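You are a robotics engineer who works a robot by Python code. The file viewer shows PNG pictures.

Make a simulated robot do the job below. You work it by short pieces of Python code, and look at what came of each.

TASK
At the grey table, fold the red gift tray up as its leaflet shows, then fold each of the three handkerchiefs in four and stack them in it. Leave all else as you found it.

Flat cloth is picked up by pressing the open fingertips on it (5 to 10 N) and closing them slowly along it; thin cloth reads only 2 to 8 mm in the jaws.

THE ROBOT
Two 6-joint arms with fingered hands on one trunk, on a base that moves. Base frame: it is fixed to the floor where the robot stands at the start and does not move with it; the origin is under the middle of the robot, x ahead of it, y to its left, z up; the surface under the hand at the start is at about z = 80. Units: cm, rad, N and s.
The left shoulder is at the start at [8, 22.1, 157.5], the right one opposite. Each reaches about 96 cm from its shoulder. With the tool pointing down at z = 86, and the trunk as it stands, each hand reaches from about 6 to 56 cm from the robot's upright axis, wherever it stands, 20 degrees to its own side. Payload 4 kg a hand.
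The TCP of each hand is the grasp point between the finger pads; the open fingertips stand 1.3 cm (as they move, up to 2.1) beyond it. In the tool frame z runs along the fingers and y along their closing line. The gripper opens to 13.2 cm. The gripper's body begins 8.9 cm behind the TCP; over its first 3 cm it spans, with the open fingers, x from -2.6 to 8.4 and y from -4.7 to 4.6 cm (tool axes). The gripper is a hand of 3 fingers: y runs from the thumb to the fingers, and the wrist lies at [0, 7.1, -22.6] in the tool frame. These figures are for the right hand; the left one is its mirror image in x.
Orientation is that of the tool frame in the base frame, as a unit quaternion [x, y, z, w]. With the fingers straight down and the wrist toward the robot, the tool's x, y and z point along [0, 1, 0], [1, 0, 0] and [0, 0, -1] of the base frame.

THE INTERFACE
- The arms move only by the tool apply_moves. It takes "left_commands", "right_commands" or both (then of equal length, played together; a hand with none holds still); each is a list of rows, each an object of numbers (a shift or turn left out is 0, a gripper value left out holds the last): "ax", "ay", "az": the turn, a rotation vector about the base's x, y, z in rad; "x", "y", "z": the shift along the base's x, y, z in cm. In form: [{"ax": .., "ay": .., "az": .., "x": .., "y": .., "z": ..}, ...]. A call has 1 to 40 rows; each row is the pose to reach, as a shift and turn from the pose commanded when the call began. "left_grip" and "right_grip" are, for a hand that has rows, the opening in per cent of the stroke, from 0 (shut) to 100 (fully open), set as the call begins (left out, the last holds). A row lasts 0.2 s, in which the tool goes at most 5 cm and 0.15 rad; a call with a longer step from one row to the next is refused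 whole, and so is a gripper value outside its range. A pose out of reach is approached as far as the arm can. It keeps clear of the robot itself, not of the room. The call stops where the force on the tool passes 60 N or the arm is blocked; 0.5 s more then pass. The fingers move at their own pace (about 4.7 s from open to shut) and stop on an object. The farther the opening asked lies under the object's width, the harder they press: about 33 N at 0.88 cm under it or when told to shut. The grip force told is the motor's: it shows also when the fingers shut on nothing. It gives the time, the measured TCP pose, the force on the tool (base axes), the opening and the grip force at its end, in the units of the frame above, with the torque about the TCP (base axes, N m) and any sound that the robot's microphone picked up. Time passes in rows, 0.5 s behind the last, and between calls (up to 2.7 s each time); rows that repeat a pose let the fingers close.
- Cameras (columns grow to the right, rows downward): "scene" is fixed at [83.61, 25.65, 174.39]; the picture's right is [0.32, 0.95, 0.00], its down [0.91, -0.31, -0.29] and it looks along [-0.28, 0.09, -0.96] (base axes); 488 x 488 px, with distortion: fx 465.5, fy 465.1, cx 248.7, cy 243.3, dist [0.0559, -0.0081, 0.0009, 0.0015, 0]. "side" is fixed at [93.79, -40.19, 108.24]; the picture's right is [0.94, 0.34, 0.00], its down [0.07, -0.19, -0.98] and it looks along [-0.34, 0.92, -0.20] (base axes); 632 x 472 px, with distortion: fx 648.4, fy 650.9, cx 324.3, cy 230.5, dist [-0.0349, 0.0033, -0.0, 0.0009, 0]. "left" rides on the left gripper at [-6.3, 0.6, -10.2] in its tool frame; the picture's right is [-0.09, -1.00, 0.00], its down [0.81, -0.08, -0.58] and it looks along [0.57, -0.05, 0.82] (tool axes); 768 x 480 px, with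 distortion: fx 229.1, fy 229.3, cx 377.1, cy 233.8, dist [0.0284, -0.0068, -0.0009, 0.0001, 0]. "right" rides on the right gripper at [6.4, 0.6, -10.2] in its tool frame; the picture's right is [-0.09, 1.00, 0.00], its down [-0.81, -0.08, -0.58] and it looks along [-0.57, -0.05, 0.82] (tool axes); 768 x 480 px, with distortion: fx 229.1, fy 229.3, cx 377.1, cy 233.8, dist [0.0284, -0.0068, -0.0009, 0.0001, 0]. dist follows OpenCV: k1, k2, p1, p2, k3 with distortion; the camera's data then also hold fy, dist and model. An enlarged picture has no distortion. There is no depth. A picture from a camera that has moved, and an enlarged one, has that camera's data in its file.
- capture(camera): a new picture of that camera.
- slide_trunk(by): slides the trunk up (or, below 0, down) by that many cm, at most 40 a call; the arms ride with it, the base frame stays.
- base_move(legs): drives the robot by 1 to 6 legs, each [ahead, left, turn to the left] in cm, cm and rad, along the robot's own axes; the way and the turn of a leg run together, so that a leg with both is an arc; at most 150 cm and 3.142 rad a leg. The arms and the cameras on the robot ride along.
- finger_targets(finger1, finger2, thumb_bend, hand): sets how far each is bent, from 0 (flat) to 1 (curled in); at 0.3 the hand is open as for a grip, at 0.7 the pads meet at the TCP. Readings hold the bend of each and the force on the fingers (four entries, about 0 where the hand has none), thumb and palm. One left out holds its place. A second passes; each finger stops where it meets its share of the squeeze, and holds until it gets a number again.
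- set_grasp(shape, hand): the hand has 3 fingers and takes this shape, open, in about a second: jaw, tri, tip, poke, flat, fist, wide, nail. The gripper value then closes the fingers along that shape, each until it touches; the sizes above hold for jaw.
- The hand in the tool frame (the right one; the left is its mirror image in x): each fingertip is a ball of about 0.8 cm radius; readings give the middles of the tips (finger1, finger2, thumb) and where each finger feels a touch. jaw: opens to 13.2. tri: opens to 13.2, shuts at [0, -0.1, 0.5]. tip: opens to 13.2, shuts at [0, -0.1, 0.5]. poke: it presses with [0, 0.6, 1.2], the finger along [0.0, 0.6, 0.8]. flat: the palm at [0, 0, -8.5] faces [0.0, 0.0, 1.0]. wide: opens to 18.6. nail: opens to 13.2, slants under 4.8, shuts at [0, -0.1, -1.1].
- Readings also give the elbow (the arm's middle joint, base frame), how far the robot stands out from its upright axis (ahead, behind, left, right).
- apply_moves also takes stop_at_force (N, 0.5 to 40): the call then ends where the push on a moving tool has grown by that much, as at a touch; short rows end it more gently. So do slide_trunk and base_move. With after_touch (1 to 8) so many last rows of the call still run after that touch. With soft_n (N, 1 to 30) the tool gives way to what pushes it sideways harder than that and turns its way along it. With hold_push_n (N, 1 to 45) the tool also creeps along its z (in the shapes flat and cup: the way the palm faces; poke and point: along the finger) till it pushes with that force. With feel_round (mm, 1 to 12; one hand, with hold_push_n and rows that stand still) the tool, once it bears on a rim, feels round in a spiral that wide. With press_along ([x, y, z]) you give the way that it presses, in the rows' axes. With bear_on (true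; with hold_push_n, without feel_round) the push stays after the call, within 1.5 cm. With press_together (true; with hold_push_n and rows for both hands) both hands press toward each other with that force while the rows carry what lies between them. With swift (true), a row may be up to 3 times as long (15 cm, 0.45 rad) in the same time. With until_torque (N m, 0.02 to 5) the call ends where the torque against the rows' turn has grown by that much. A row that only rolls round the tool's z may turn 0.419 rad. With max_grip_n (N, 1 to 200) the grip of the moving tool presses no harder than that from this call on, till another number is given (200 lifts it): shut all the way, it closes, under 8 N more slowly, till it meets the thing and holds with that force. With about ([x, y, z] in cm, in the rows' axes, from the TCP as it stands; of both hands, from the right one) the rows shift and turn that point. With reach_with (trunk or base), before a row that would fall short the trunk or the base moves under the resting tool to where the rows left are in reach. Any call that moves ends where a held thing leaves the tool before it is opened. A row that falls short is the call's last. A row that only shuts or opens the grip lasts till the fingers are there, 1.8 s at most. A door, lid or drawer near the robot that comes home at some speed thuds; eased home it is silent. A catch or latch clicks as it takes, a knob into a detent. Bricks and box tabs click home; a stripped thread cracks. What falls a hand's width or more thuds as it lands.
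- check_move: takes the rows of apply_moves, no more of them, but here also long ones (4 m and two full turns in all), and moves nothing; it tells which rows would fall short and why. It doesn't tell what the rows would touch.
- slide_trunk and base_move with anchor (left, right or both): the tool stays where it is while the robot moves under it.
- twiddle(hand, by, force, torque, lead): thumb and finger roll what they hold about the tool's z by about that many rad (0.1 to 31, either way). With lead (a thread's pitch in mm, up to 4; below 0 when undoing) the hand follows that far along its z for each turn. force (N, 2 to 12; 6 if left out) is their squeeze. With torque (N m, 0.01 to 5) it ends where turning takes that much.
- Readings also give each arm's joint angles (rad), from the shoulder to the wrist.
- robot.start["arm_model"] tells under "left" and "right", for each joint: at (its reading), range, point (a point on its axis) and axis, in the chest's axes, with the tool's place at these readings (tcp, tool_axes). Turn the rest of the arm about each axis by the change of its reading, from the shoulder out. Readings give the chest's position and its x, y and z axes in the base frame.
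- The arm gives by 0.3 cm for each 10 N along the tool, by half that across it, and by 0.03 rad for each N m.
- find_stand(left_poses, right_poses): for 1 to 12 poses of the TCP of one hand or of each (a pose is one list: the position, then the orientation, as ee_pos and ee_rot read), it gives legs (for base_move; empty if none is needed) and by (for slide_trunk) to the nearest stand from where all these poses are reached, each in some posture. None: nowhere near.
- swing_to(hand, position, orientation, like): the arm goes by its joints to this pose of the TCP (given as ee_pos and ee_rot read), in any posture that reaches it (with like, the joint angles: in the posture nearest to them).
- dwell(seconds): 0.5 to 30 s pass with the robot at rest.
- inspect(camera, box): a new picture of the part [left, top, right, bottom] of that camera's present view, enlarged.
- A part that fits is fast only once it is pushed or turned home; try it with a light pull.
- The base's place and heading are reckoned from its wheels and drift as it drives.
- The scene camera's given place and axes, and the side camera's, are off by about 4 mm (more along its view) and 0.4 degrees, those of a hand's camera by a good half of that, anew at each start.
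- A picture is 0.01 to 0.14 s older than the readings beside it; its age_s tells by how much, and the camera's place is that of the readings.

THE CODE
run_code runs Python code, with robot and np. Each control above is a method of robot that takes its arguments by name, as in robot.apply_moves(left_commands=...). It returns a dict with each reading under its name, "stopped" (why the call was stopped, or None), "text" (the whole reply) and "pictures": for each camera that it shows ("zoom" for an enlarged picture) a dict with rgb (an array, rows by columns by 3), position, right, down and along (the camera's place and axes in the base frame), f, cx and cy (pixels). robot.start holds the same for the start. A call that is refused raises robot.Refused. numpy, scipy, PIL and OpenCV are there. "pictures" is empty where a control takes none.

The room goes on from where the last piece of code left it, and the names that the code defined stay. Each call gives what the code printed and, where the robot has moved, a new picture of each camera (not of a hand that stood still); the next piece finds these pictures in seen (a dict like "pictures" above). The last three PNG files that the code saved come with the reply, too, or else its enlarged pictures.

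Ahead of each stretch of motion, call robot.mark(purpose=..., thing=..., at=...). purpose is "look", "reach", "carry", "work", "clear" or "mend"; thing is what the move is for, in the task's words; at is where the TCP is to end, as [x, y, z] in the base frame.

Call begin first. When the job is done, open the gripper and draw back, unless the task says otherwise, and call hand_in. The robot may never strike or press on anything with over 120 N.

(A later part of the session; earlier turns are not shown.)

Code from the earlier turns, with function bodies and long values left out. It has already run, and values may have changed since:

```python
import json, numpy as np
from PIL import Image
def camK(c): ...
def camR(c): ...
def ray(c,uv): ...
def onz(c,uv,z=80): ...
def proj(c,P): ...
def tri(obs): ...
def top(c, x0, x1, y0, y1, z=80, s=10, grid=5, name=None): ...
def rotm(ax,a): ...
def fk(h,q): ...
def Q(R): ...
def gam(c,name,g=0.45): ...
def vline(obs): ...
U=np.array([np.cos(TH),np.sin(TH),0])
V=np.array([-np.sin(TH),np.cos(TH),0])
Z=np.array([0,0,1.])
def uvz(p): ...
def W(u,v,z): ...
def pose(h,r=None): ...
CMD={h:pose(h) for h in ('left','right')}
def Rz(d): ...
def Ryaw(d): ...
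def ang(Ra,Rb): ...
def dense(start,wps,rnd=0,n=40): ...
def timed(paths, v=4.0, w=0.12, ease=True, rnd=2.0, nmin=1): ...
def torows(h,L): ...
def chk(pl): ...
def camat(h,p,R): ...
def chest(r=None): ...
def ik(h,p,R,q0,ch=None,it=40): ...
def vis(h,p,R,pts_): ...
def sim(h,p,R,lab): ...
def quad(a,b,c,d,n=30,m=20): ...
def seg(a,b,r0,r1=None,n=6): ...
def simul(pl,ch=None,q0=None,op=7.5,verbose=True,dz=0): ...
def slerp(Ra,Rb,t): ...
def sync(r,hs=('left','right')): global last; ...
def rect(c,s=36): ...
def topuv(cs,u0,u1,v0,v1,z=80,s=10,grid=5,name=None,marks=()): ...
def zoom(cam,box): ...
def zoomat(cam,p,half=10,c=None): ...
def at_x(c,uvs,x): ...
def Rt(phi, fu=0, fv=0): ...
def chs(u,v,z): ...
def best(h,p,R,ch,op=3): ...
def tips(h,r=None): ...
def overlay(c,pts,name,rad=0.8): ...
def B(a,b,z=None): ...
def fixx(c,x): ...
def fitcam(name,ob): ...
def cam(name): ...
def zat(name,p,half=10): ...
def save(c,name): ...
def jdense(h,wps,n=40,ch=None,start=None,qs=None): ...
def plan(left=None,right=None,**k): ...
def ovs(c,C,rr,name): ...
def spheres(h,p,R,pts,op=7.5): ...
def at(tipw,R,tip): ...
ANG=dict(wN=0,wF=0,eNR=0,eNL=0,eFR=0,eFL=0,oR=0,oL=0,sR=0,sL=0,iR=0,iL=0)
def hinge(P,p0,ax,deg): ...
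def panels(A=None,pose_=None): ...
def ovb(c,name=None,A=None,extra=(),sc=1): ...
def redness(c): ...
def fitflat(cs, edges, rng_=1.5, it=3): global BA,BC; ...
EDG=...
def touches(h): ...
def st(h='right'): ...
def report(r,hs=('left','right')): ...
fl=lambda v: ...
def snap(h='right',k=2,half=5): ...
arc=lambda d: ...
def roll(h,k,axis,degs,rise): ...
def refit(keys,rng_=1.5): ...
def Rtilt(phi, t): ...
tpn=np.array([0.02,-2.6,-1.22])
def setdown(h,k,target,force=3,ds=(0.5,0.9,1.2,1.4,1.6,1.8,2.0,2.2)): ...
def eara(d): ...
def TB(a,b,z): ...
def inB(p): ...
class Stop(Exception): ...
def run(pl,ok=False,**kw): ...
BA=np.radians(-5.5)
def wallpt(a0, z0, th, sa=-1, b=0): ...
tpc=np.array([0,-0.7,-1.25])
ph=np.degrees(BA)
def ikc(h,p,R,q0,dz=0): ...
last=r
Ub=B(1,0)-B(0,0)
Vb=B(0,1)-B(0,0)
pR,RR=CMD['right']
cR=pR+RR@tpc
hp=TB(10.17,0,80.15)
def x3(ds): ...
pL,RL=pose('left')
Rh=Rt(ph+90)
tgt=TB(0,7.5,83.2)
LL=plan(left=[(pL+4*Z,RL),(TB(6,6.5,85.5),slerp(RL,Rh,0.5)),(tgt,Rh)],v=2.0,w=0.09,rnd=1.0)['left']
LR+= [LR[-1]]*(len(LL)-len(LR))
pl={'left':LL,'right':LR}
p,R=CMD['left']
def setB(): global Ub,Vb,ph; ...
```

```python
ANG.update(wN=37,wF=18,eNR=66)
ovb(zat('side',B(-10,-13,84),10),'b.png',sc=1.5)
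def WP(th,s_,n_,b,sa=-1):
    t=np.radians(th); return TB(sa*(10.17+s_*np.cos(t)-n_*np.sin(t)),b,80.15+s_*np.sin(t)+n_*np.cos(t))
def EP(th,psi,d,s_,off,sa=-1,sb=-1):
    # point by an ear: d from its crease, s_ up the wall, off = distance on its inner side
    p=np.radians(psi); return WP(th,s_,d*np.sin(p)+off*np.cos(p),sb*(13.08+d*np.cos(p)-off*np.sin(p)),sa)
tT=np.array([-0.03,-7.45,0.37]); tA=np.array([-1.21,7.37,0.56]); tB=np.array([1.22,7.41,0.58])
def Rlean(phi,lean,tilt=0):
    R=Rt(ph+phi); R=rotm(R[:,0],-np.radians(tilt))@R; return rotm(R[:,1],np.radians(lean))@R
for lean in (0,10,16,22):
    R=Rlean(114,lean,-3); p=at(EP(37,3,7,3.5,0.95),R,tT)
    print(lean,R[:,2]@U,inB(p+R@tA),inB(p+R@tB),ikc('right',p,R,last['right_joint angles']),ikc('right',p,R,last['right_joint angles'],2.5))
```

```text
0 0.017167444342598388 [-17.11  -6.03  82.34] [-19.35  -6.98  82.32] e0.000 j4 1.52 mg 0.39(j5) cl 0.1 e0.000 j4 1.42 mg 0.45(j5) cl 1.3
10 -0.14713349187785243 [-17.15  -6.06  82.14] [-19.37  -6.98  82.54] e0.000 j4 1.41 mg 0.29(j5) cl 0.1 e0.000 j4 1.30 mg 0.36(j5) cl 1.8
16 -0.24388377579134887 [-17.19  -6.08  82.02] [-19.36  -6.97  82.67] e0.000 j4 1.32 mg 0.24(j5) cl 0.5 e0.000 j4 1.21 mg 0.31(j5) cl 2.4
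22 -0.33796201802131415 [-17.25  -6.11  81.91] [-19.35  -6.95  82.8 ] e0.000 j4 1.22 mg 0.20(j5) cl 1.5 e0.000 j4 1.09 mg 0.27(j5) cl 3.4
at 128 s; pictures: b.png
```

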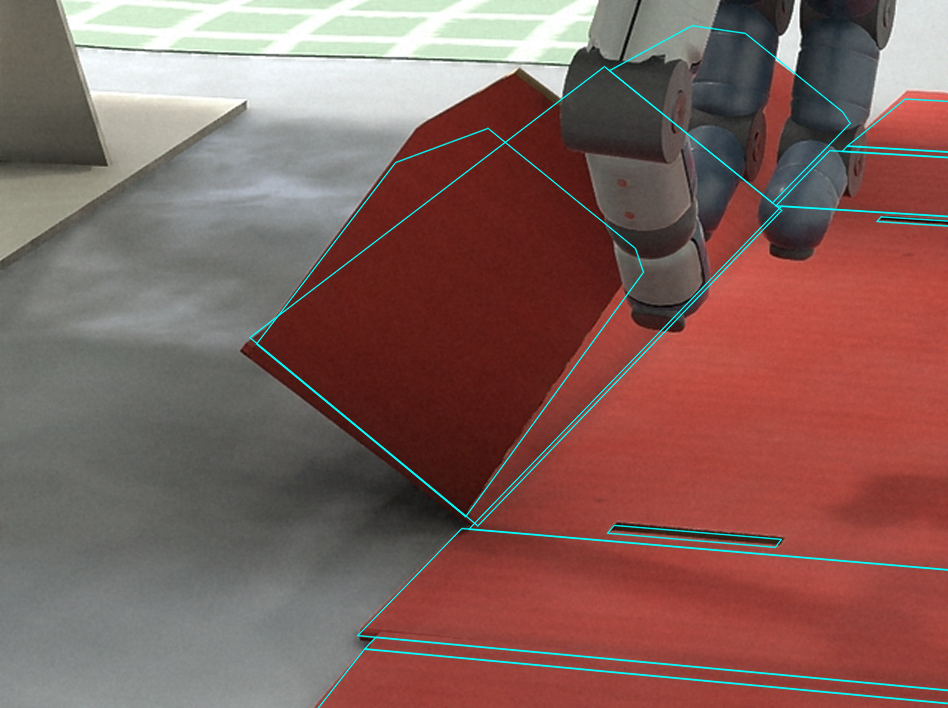

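```python
ANG.update(wN=35.5,eNR=62); CMD['right']=pose('right'); pR,RR=CMD['right']
t70=np.array([0,-5.45,0.4]); Rf=Rtilt(ph+178,12); bF=-4.5
p_pre=at(TB(17.8,bF,81.6),Rf,t70)
pl=plan(right=[(pR+3.0*Ub+1.5*Z,Rt(ph+95)),(TB(7,-8,89),Rtilt(ph+150,6)),(p_pre+2.5*Z+0.3*Ub,Rf),(p_pre,Rf)],v=2.2,w=0.11,rnd=1.2); simul(pl,op=5.5)
print(inB(np.array([p+R@t70 for p,R in pl['right']]))[-9:])
arcF=[(14,7.0),(19,6.4),(26,5.9),(35,5.5),(46,5.2),(58,5.0),(70,5.0),(82,5.0),(94,5.0),(105,5.0),(115,5.0),(123,5.0),(128,5.0)]
LF=[(at(WP(th,s_,-0.95,bF,1),Rf,t70),Rf) for th,s_ in arcF]
print(inB(np.array([p+R@t70 for p,R in LF]))[[0,1,-1]])
simul({'right':pl['right']+LF},op=5.5); print(chk({'right':pl['right']+LF})['text'][:300])
```

```text
right n 18 ikerr 0.034 margin 0.11 (j3 row 17) stand 5.0 (row 0) wall 5.7 q [-0.33  0.78  0.    0.14 -0.4  -0.51 -2.4 ]
arm-arm 7.0 (row 8)
[[  9.77 -11.98  87.8 ]
 [ 11.14 -11.05  87.94]
 [ 12.55  -9.92  87.53]
 [ 13.99  -8.62  86.69]
 [ 15.38  -7.31  85.86]
 [ 16.7   -5.98  85.02]
 [ 17.79  -4.74  84.03]
 [ 17.91  -4.5   82.55]
 [ 17.8   -4.5   81.6 ]]
[[17.19 -4.5  80.92]
 [16.53 -4.5  81.34]
 [ 7.84 -4.5  84.67]]
right n 31 ikerr 0.036 margin -0.78 (j3 row 30) stand 5.0 (row 0) wall 5.7 q [-0.41  1.14  0.   -0.74 -1.67 -0.24 -0.99]
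arm-arm 5.2 (row 30)
right hand would fall short: row 18, 19 (row 18: the arm is stretched; short by 0.8 cm and 0.0 rad; another posture of the arm reaches the last pose; with reach_with the robot looks for a place from which the rows are in reach)
right fingertips at the last pose, as now bent (base frame): [[71.9, 40.
at 130 s; pictures: scene, side
```

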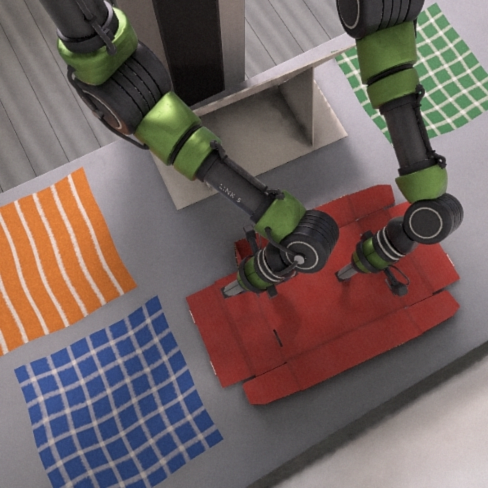

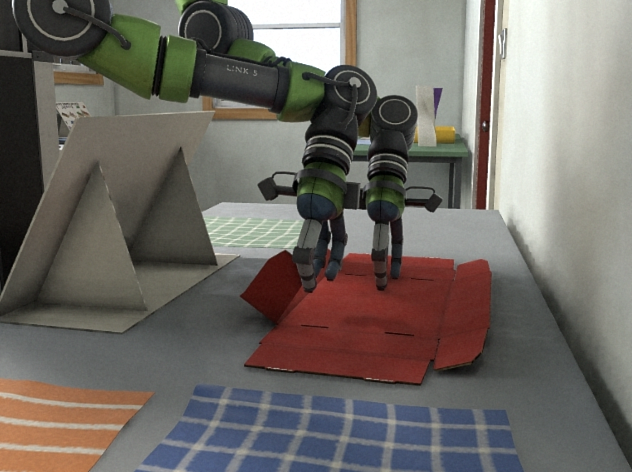

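```python
Rf=Rtilt(ph+178,5); bF=-5
p_pre=at(TB(17.7,bF,81.6),Rf,t70)
pl=plan(right=[(pR+3.0*Ub+1.5*Z,Rt(ph+95)),(TB(7,-8,89),Rtilt(ph+150,3)),(p_pre+2.5*Z+0.3*Ub,Rf),(p_pre,Rf)],v=2.2,w=0.11,rnd=1.2); simul(pl,op=5.5)
arcF=[(15.5,7.05),(20,6.5),(27,6.0),(36,5.5),(47,5.2),(58,5.0),(70,5.0),(82,5.0),(94,5.0),(105,5.0),(115,5.0),(123,5.0),(128,5.0)]
LF=[(at(WP(th,s_,-0.95,bF,1),Rf,t70),Rf) for th,s_ in arcF]
print(inB(np.array([p+R@t70 for p,R in LF]))[[0,1,2,-1]])
simul({'right':pl['right']+LF},op=5.5); print(chk({'right':pl['right']+LF})['text'][:300])
```

```text
right n 18 ikerr 0.000 margin 0.23 (j5 row 0) stand 5.0 (row 0) wall 6.9 q [-0.34  0.57  0.    0.5  -0.48 -0.57 -2.34]
arm-arm 6.9 (row 8)
[[17.22 -5.   81.12]
 [16.6  -5.   81.48]
 [15.95 -5.   82.03]
 [ 7.84 -5.   84.67]]
right n 31 ikerr 0.000 margin 0.23 (j5 row 0) stand 5.0 (row 0) wall 6.9 q [-0.44  0.16  0.    1.23 -0.39 -0.9  -2.43]
arm-arm 5.4 (row 26)
every row is in reach
right fingertips at the last pose, as now bent (base frame): [[71.6, 40.4, 87.1], [71.5, 42.8, 87.1], [77.3, 41.9, 86.7]]
at 132 s; pictures: scene, side
```

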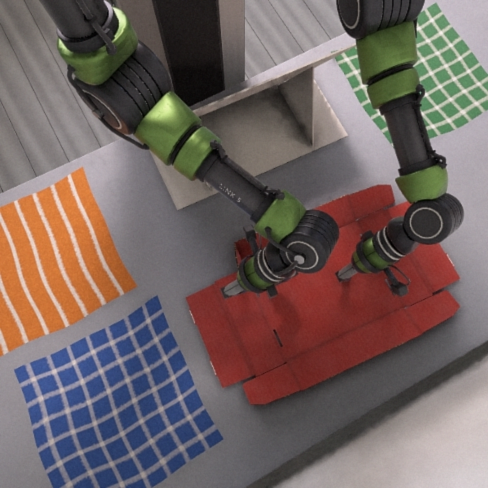

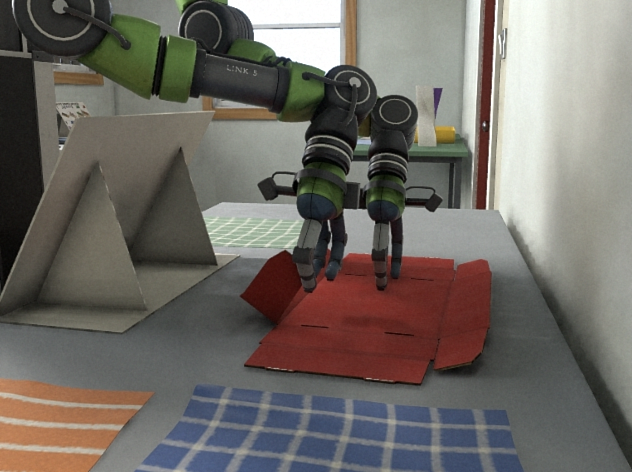

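```python
robot.mark(purpose='reach',thing='far long wall of the tray',at=list(p_pre))
r=run(pl,right_grip=70); st(); print(inB(tips('right')),r['right_fingertips'])
ovb(zat('side',B(10,-8,84),14),'b.png',sc=1.5,extra=tips('right'))
```

```text
t 136.6 stopped: 
right uvz [89.78 27.33 82.67] F(uvz) [0.27 0.36 1.  ] open 9.34 gf 0.0 ff [0.1, 0.0, 0.0, 0.0, 0.0, 0.0] dev [ 0.04 -0.06  0.2 ]
   tips [[84.2, 26.77, 82.7], [84.48, 29.18, 82.59], [95.33, 26.68, 81.81]] touch [] other F [-4.23  2.48 34.7 ]
[[ 6.83 -5.9  82.7 ]
 [ 6.91 -3.47 82.59]
 [17.93 -5.04 81.81]] [[1.23, 5.46, 0.41], [-1.2, 5.46, 0.52], [-0.03, -5.63, 0.41]]
at 137 s; pictures: scene, right, side, b.png
```

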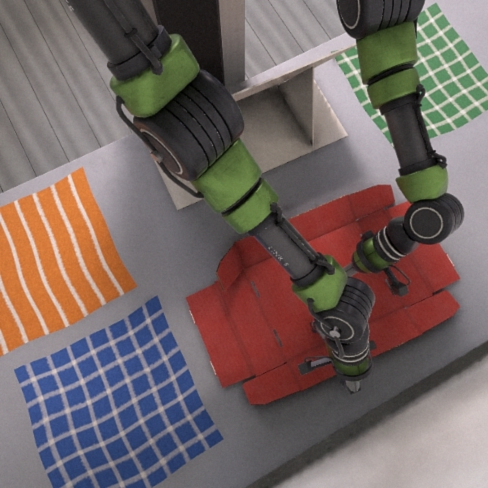

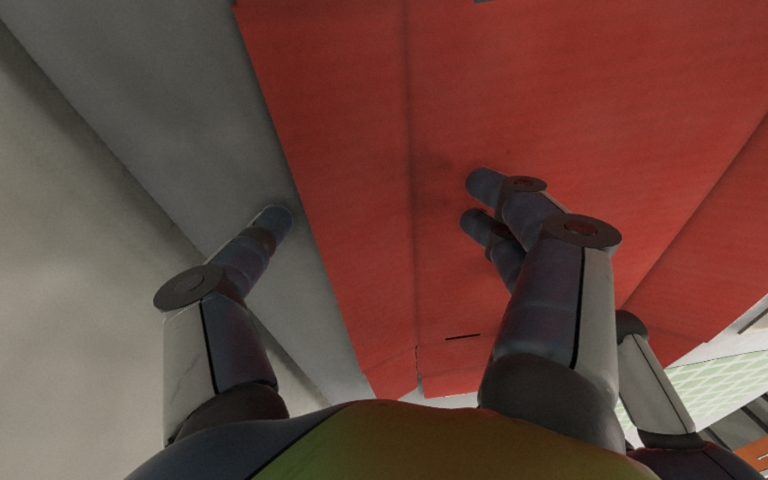

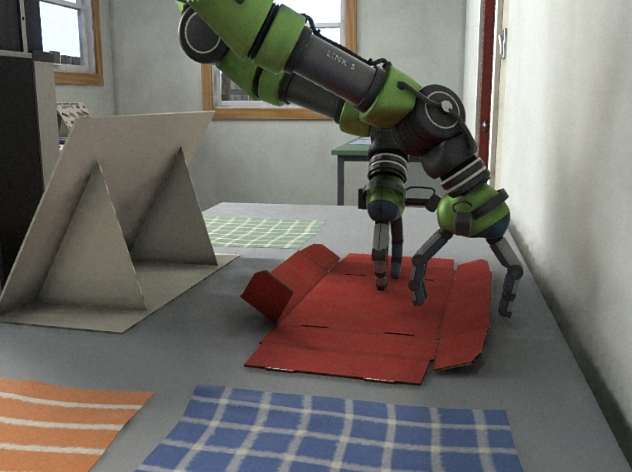

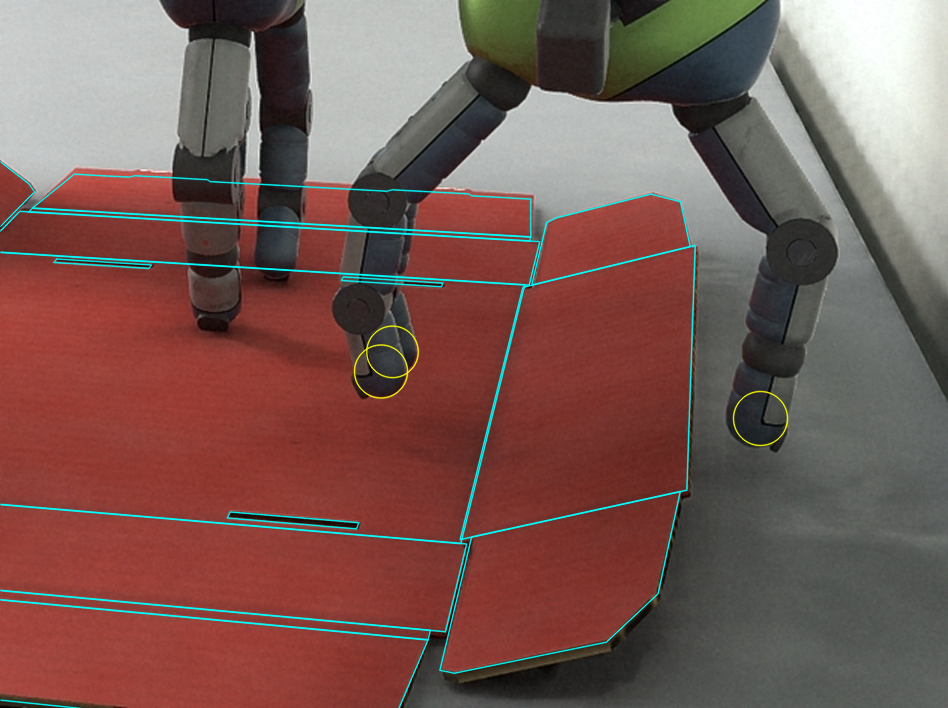

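```python
CMD['right']=pose('right'); t70=np.array(r['right_fingertips'][2])
cs_=[TB(a,bF,z) for a,z in ((17.3,81.2),(16.85,81.2),(16.5,81.7),(16.0,82.5),(15.2,83.4),(14.0,84.3),(12.5,84.9))]+[WP(th,5.0,-0.95,bF,1) for th in (90,104,117,126,131,131,131)]
LF=[(at(c,Rf,t70),Rf) for c in cs_]
robot.mark(purpose='work',thing='far long wall of the tray: fold it up and past upright',at=list(LF[-1][0]))
r=run({'right':LF}); st(); print(inB(tips('right')))
ims=[]; ANG['wF']=128; ims.append(ovb(zat('side',B(8,-13,84),12)))
LB=[(at(WP(th,5.0,-0.95,bF,1),Rf,t70),Rf) for th in (124,110,95,82,72)]
r=run({'right':LB}); st(); print(inB(tips('right')))
refit(['L','R','Rs','Ls'],1.5); setB()
ANG['wF']=85; ims.append(ovb(zat('side',B(8,-13,84),12)))
Image.fromarray(np.hstack(ims)).save('a.png')
```

```text
t 140.0 stopped: 
right uvz [79.72 28.27 85.61] F(uvz) [ 4.96 -0.68  1.9 ] open 9.23 gf 0.1 ff [0.0, 0.1, 0.0, 0.0, 4.3, 0.0] dev [0.21 0.04 0.16]
   tips [[74.15, 27.64, 85.67], [74.4, 30.06, 85.56], [85.14, 27.57, 84.79]] touch [None, None, array([84.46, 27.76, 84.25])] other F [-4.75  1.86 35.2 ]
[[-3.26 -5.87 85.67]
 [-3.21 -3.44 85.56]
 [ 7.7  -5.02 84.79]]
t 141.7 stopped: 
right uvz [84.52 27.79 85.55] F(uvz) [ 0.3  -0.05  0.6 ] open 9.22 gf 0.0 ff [0.1, 0.0, 0.1, 0.0, 0.4, 0.0] dev [ 0.02 -0.02  0.04]
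   tips [[78.95, 27.17, 85.65], [79.2, 29.59, 85.53], [89.8, 27.21, 84.69]] touch [None, None, array([89.43, 27.23, 86.13])] other F [-3.23  0.68 33.9 ]
[[ 1.56 -5.94 85.65]
 [ 1.62 -3.51 85.53]
 [12.38 -4.99 84.69]]
blank [77.66 33.23] deg -4.92 n 57 mad 0.02
at 142 s; pictures: scene, right, side, a.png
```

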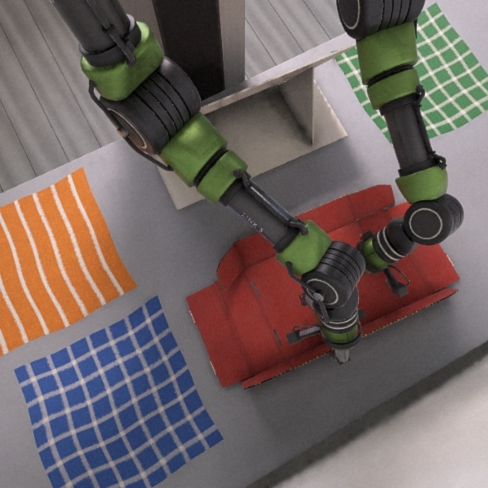

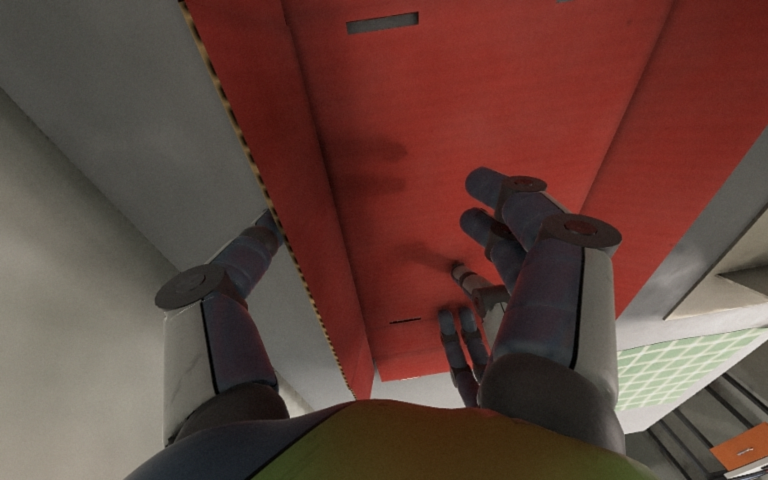

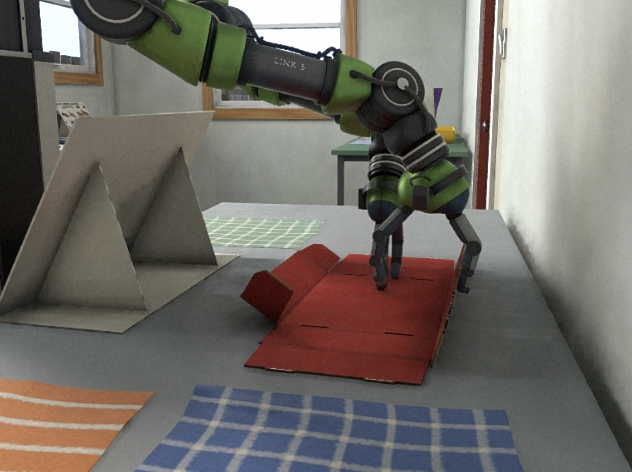

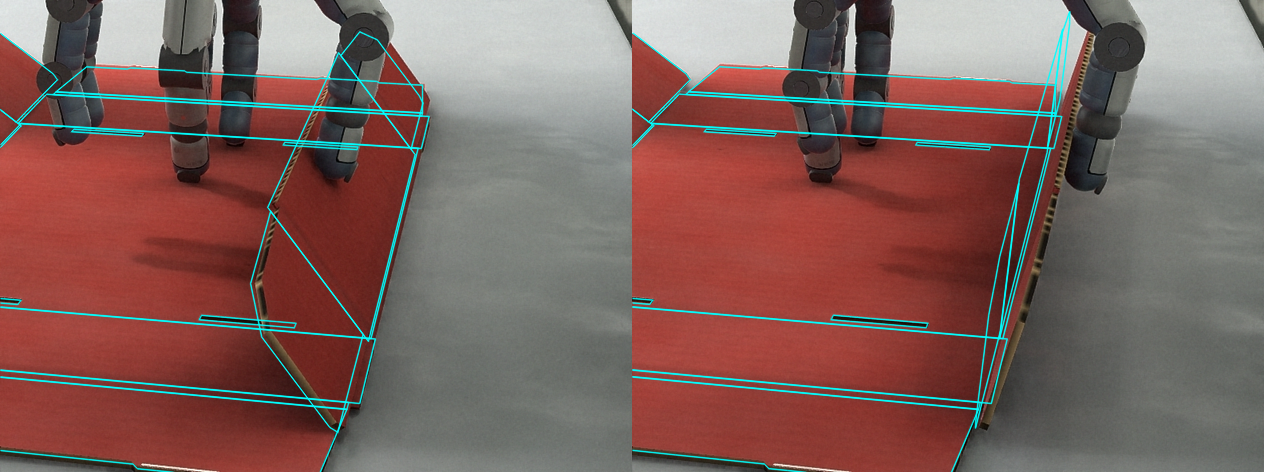

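```python
LF=[(at(WP(th,5.0,-0.95-0.12*(th>135),bF,1),Rf,t70),Rf) for th in (80,96,112,127,140,150,156,158,158,158)]
robot.mark(purpose='work',thing='far long wall of the tray: crease it further so that it stands',at=list(LF[-1][0]))
r=run({'right':LF}); st(); print(inB(tips('right')))
ims=[]; ANG['wF']=156; ims.append(ovb(zat('side',B(8,-13,84),12)))
LB=[(at(WP(th,5.0,-0.95,bF,1),Rf,t70),Rf) for th in (152,136,118,100,85,76)]
r=run({'right':LB}); st(); print(inB(tips('right')))
refit(['L','R','Rs','Ls'],1.5); setB()
ANG['wF']=85; ims.append(ovb(zat('side',B(8,-13,84),12)))
Image.fromarray(np.hstack(ims)).save('a.png')
```

```text
t 144.4 stopped: 
right uvz [78.57 28.41 84.51] F(uvz) [13.78 -3.06  9.1 ] open 9.42 gf 0.1 ff [0.0, 0.0, 0.0, 0.1, 15.1, 0.1] dev [0.72 0.04 0.6 ]
   tips [[72.99, 27.82, 84.44], [73.26, 30.24, 84.33], [84.4, 27.68, 83.84]] touch [None, None, array([83.93, 27.82, 83.37])] other F [-5.47  1.79 35.3 ]
[[-4.43 -5.81 84.44]
 [-4.36 -3.38 84.33]
 [ 6.96 -4.98 83.84]]
t 146.3 stopped: 
right uvz [84.17 27.82 85.7 ] F(uvz) [0.17 0.38 1.4 ] open 9.31 gf 0.0 ff [0.1, 0.0, 0.0, 0.0, 0.0, 0.0] dev [-0.02 -0.01  0.03]
   tips [[78.59, 27.22, 85.79], [78.86, 29.64, 85.67], [89.72, 27.16, 84.8]] touch [] other F [-4.05  1.23 33.6 ]
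[[ 1.21 -5.93 85.79]
 [ 1.26 -3.5  85.67]
 [12.29 -5.03 84.8 ]]
blank [77.63 33.23] deg -5.06 n 57 mad 0.03
at 146 s; pictures: scene, right, side, a.png
```

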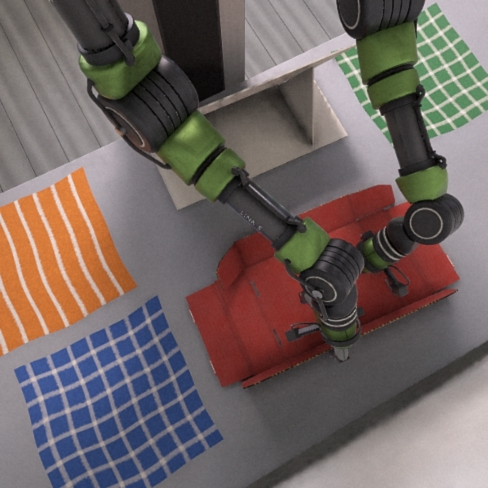

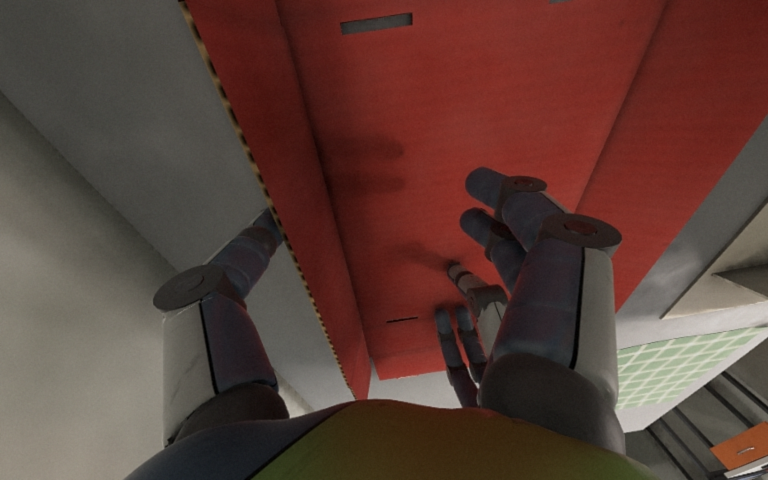

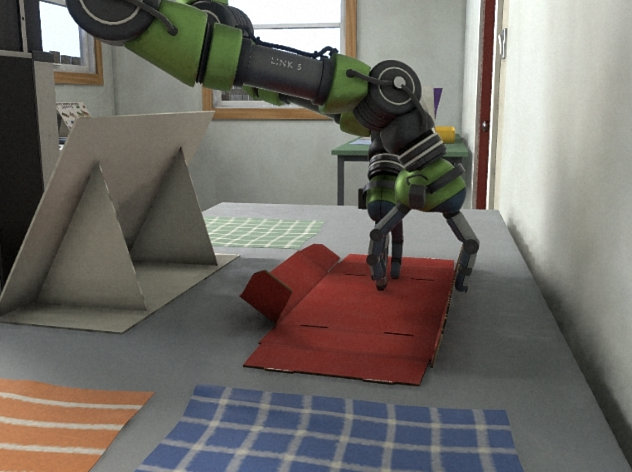

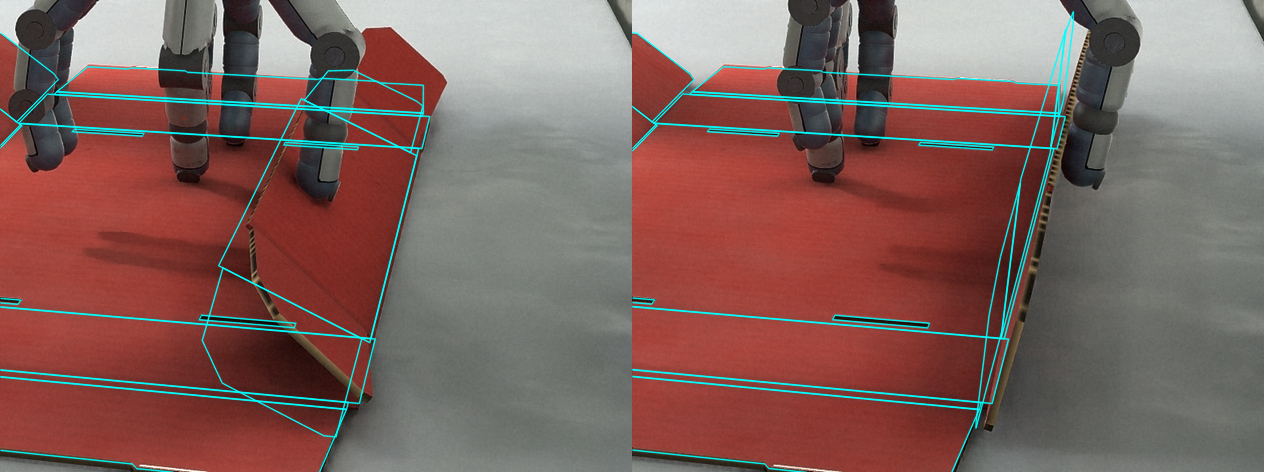

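```python
ANG['wF']=76
def earpath(th,psis,sa,sb,d=6.8,s_=2.9): return [EP(th,p_,d,s_,-0.97,sa,sb) for p_ in psis]
c0=tips('right')[2]
app=[c0+0.4*Ub-3*Vb-0.3*Z,c0+0.4*Ub-7*Vb-0.9*Z,c0+0.3*Ub-11*Vb-1.6*Z,EP(76,-4,6.8,2.9,-0.97,1,-1)]
cs_=app+earpath(80,(8,25,45,65),1,-1)+earpath(76,(85,105),1,-1)+earpath(72,(124,140,150,152,152),1,-1)
LF=[(at(c,Rf,t70),Rf) for c in cs_]; print(inB(np.array(cs_))); simul({'right':LF},op=5.5)
robot.mark(purpose='work',thing='far right ear of the tray: fold it in',at=list(LF[-1][0]))
r=run({'right':LF}); st(); print(inB(tips('right')))
ims=[]; ANG['eFR']=150; ims.append(ovb(zat('scene',B(6,-12,84),12)))
LB=[(at(c,Rf,t70),Rf) for c in earpath(76,(143,125,105,85,68,58),1,-1)]
r=run({'right':LB}); st(); print(inB(tips('right')))
ANG['eFR']=85; ims.append(ovb(zat('scene',B(6,-12,84),12)))
Image.fromarray(np.hstack(ims)).save('a.png'); ovb(cam('right'),'b.png',sc=1.5)
```

```text
[[ 12.74  -8.    84.5 ]
 [ 12.74 -12.    83.9 ]
 [ 12.64 -16.    83.2 ]
 [ 12.27 -19.8   82.62]
 [ 10.69 -19.95  83.  ]
 [  8.71 -19.65  83.35]
 [  6.61 -18.57  83.72]
 [  5.01 -16.83  84.  ]
 [  4.38 -14.64  84.58]
 [  4.25 -12.26  84.61]
 [  5.19 -10.08  84.82]
 [  6.2   -8.49  84.49]
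 [  7.03  -7.68  84.22]
 [  7.22  -7.53  84.16]
 [  7.22  -7.53  84.16]]
right n 15 ikerr 0.000 margin 0.12 (j6 row 4) stand 2.3 (row 7) wall 12.5 q [-0.39  0.11  0.    1.29 -0.37 -0.88 -2.48]
arm-arm 8.2 (row 13)
t 150.0 stopped: 
right uvz [78.89 25.74 85.1 ] F(uvz) [-0.23 -0.16  0.8 ] open 9.23 gf 0.0 ff [0.0, 0.0, 0.0, 0.0, 0.5, 0.0] dev [0.03 0.02 0.04]
   tips [[73.31, 25.15, 85.18], [73.57, 27.56, 85.07], [84.26, 25.1, 84.19]] touch [None, None, array([85.26, 25.51, 84.07])] other F [-3.15  2.29 34.2 ]
[[-3.83 -8.46 85.18]
 [-3.78 -6.03 85.07]
 [ 7.08 -7.54 84.19]]
t 151.9 stopped: 
right uvz [76.53 15.94 85.15] F(uvz) [0.35 0.24 1.3 ] open 9.31 gf 0.0 ff [0.1, 0.1, 0.0, 0.1, 0.0, 0.0] dev [-0.01  0.02  0.02]
   tips [[70.95, 15.34, 85.22], [71.22, 17.75, 85.11], [82.0, 15.29, 84.3]] touch [] other F [-3.58  2.16 33.8 ]
[[ -5.31 -18.43  85.22]
 [ -5.26 -16.    85.11]
 [  5.7  -17.51  84.3 ]]
at 152 s; pictures: scene, right, side, a.png, b.png
```

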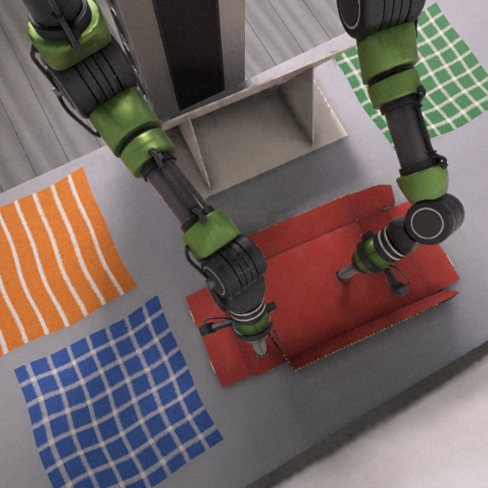

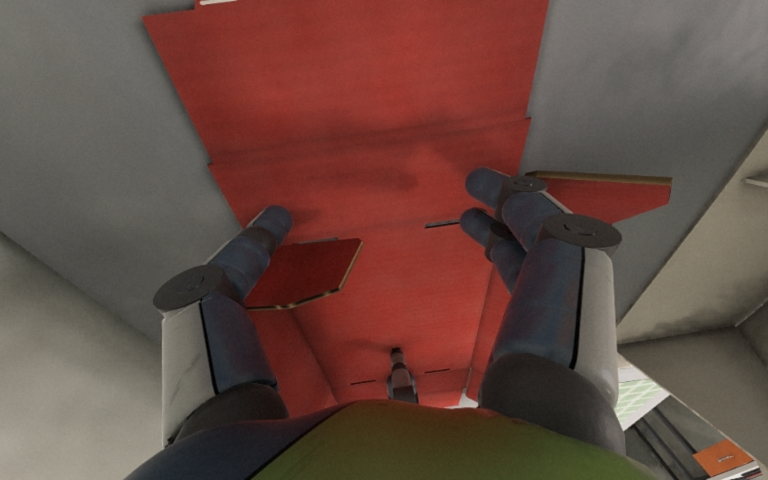

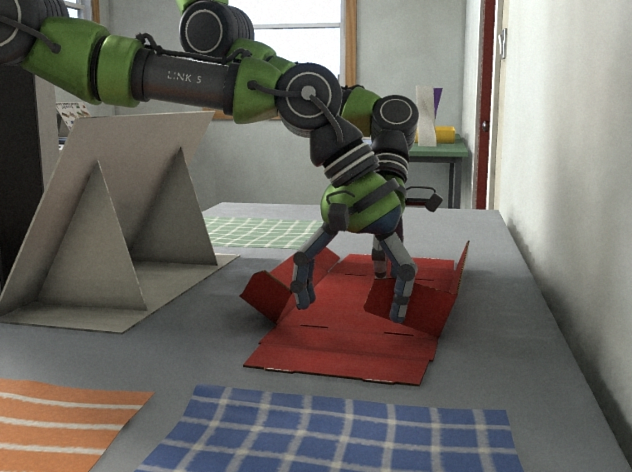

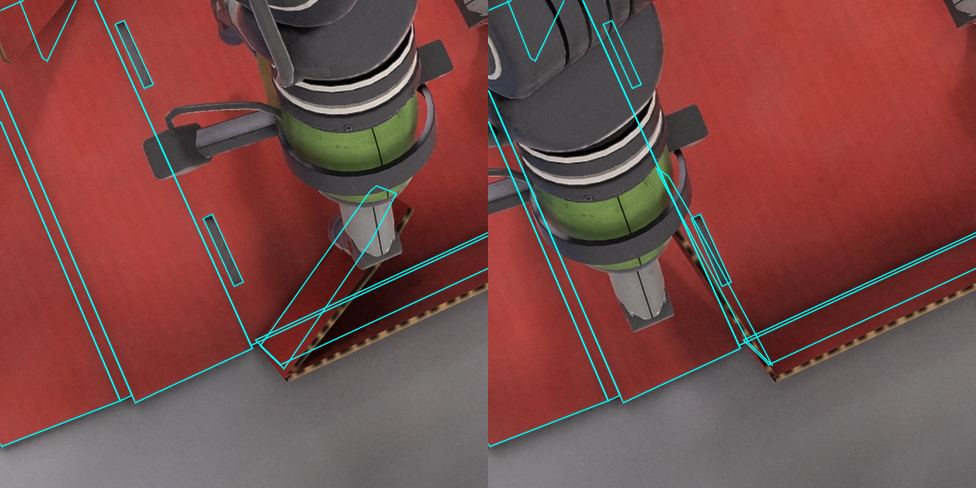

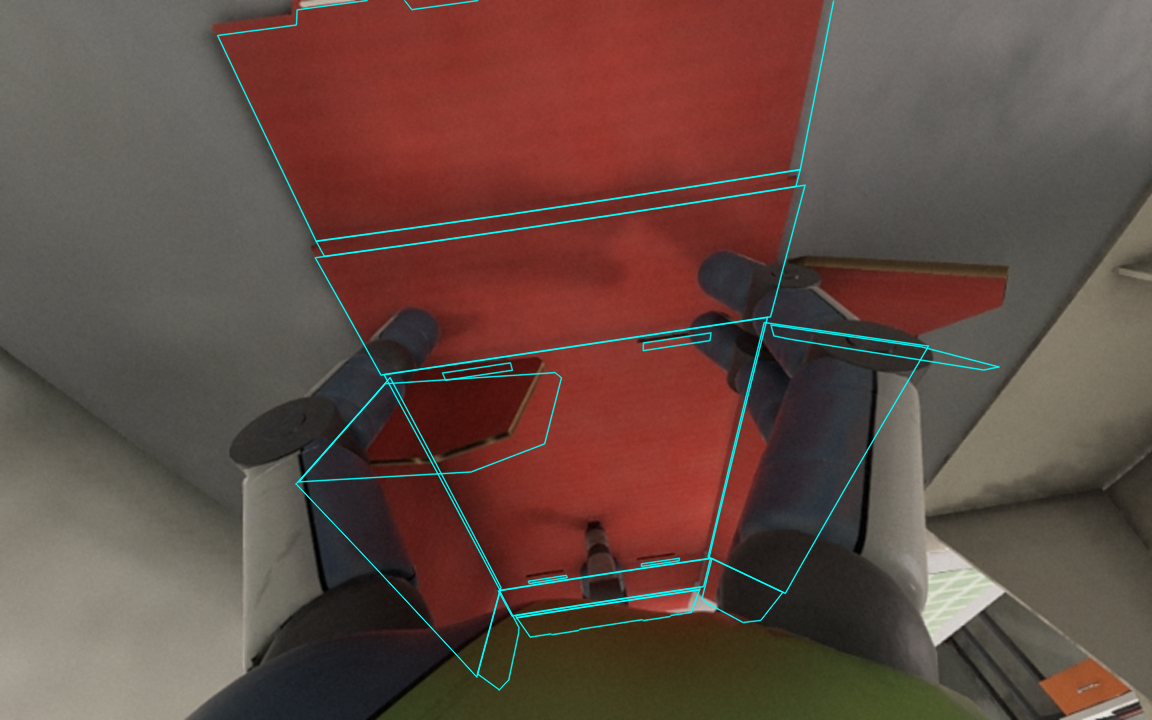

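```python
import inspect as _i
c1=zat('scene',B(0,0,82),32); c2=zat('side',B(0,-5,83),24)
ovb(c1,'a.png',sc=2); ovb(c2,'b.png',sc=1.5)
cl=cam('left');cr=cam('right')
Image.fromarray(np.vstack([cl['rgb'],cr['rgb']])).save('c.png')
report(last); st('left'); st('right')
print(last['left_joint angles'],last['right_joint angles'])
print(tT,tA,tB,tpn,t70,tpc)
```

```text
t 151.9 stopped: 
left uvz [78.57 41.46 81.76] F(uvz) [-3.58  2.16 33.8 ] open 4.55 gf 0.1 ff [8.9, 7.4, 0.0, 0.0, 17.4, 0.1] dev [0.04 0.06 0.08]
right uvz [76.53 15.94 85.15] F(uvz) [0.35 0.24 1.3 ] open 9.31 gf 0.0 ff [0.1, 0.1, 0.0, 0.1, 0.0, 0.0] dev [-0.01  0.02  0.02]
   tips [[79.99, 44.54, 81.17], [77.63, 44.65, 81.27], [78.31, 38.29, 81.22]] touch [array([79.94, 44.52, 80.26]), array([77.63, 44.66, 80.19]), array([78.18, 38.07, 80.3 ])] other F [0.35 0.24 1.3 ]
   tips [[70.95, 15.34, 85.22], [71.22, 17.75, 85.11], [82.0, 15.29, 84.3]] touch [] other F [-3.58  2.16 33.8 ]
[-0.15, 0.23, 0.0, 0.997, 0.74, -1.265, 1.395] [-0.159, -0.031, 0.0, 1.44, -0.202, -0.829, -2.786]
[-0.03 -7.45  0.37] [-1.21  7.37  0.56] [1.22 7.41 0.58] [ 0.02 -2.6  -1.22] [-0.03 -5.63  0.41] [ 0.   -0.7  -1.25]
at 152 s; pictures: a.png, b.png, c.png
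```

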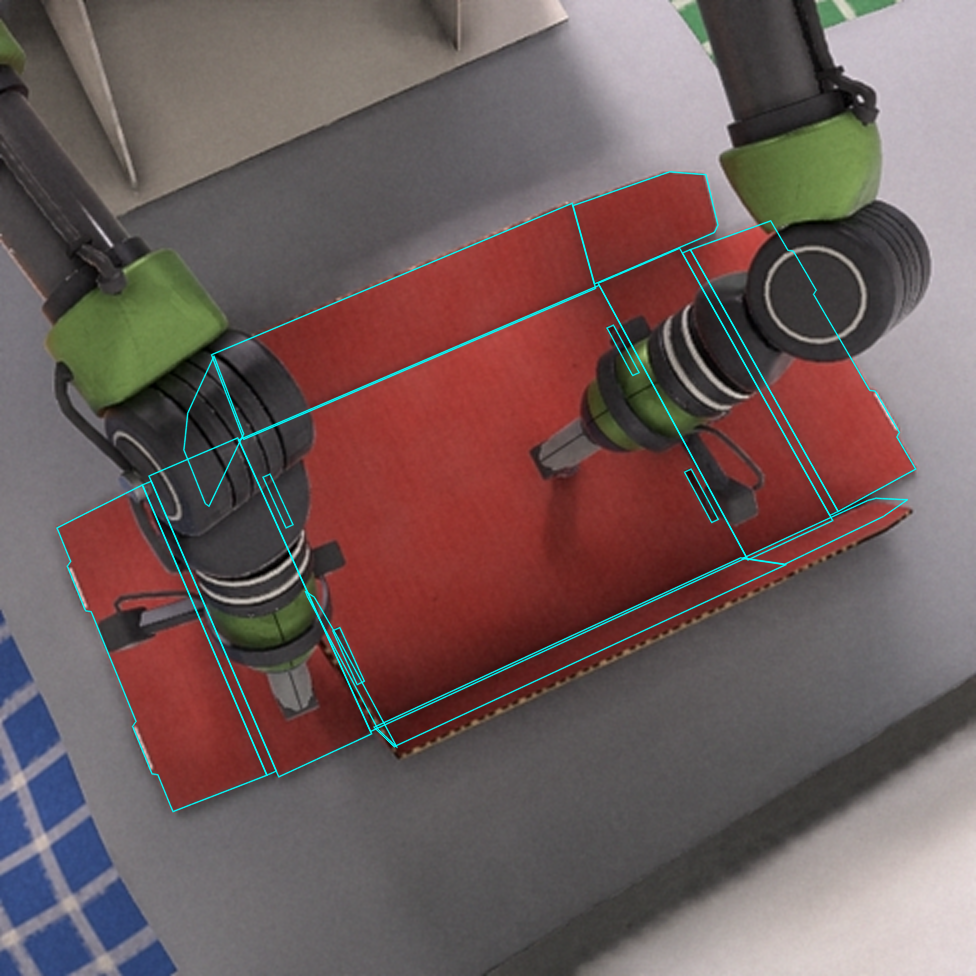

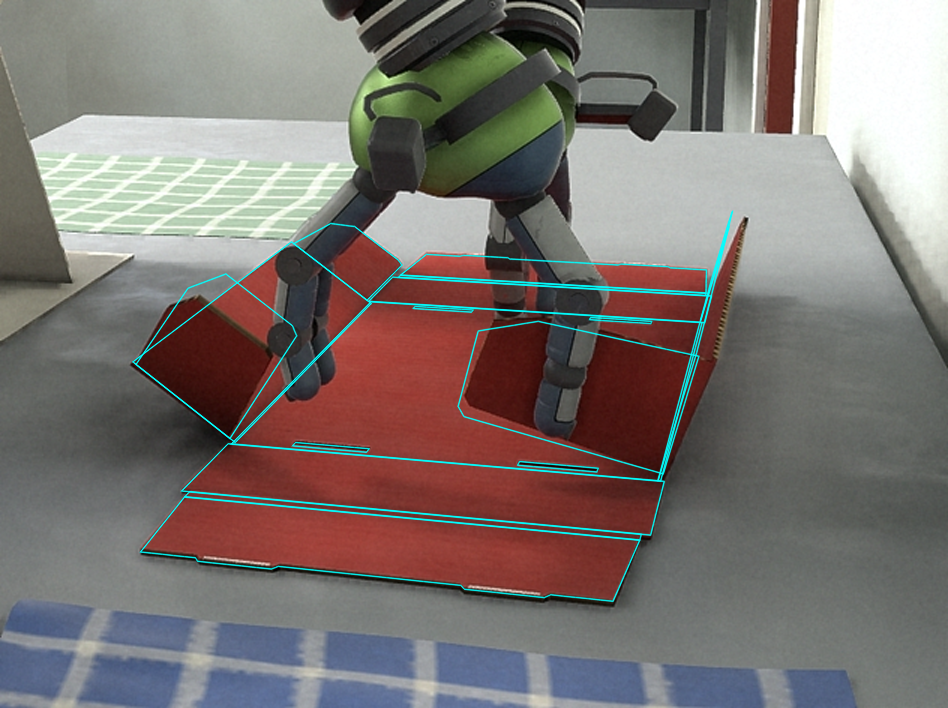

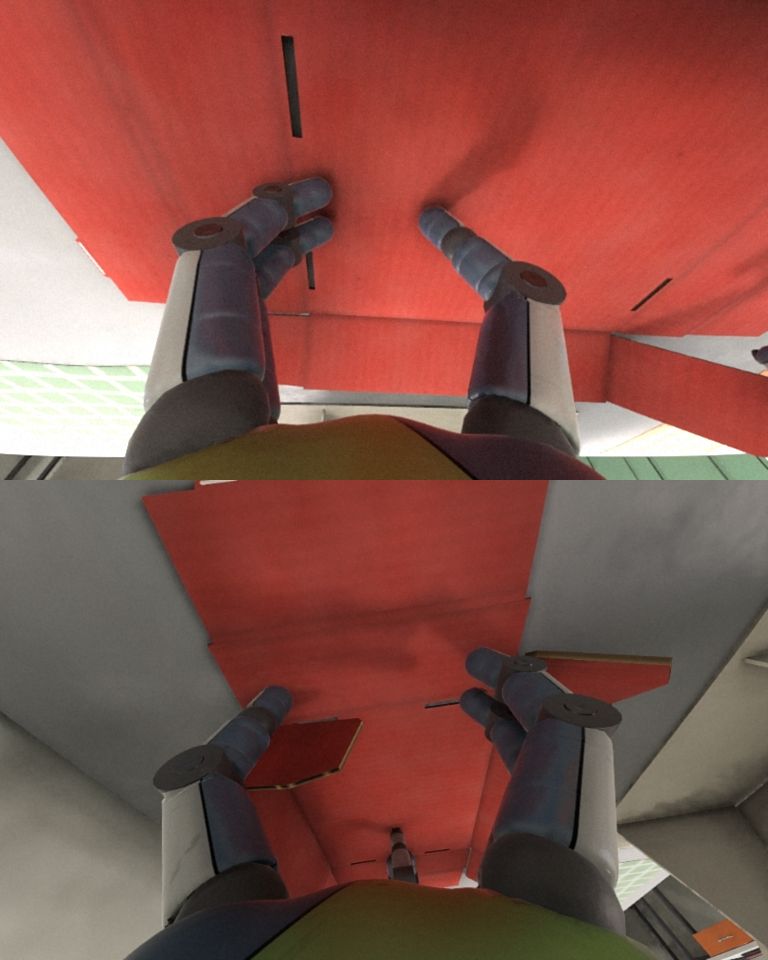

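```python
c2=zat('side',B(-12,-17,84),9)
ims_=[ovb(c2,None,{'eNR':e,'wF':73,'eFR':80}) for e in (35,45,55,65)]
Image.fromarray(np.vstack([np.hstack(ims_[:2]),np.hstack(ims_[2:])])).save('a.png')
ims_=[ovb(cr,None,{'eNR':e,'wF':73,'eFR':80})[100:380,230:700] for e in (35,45,55,65)]
Image.fromarray(np.vstack([np.hstack(ims_[:2]),np.hstack(ims_[2:])])).resize((1410,840)).save('b.png')
```

```text
at 152 s; pictures: a.png, b.png
```

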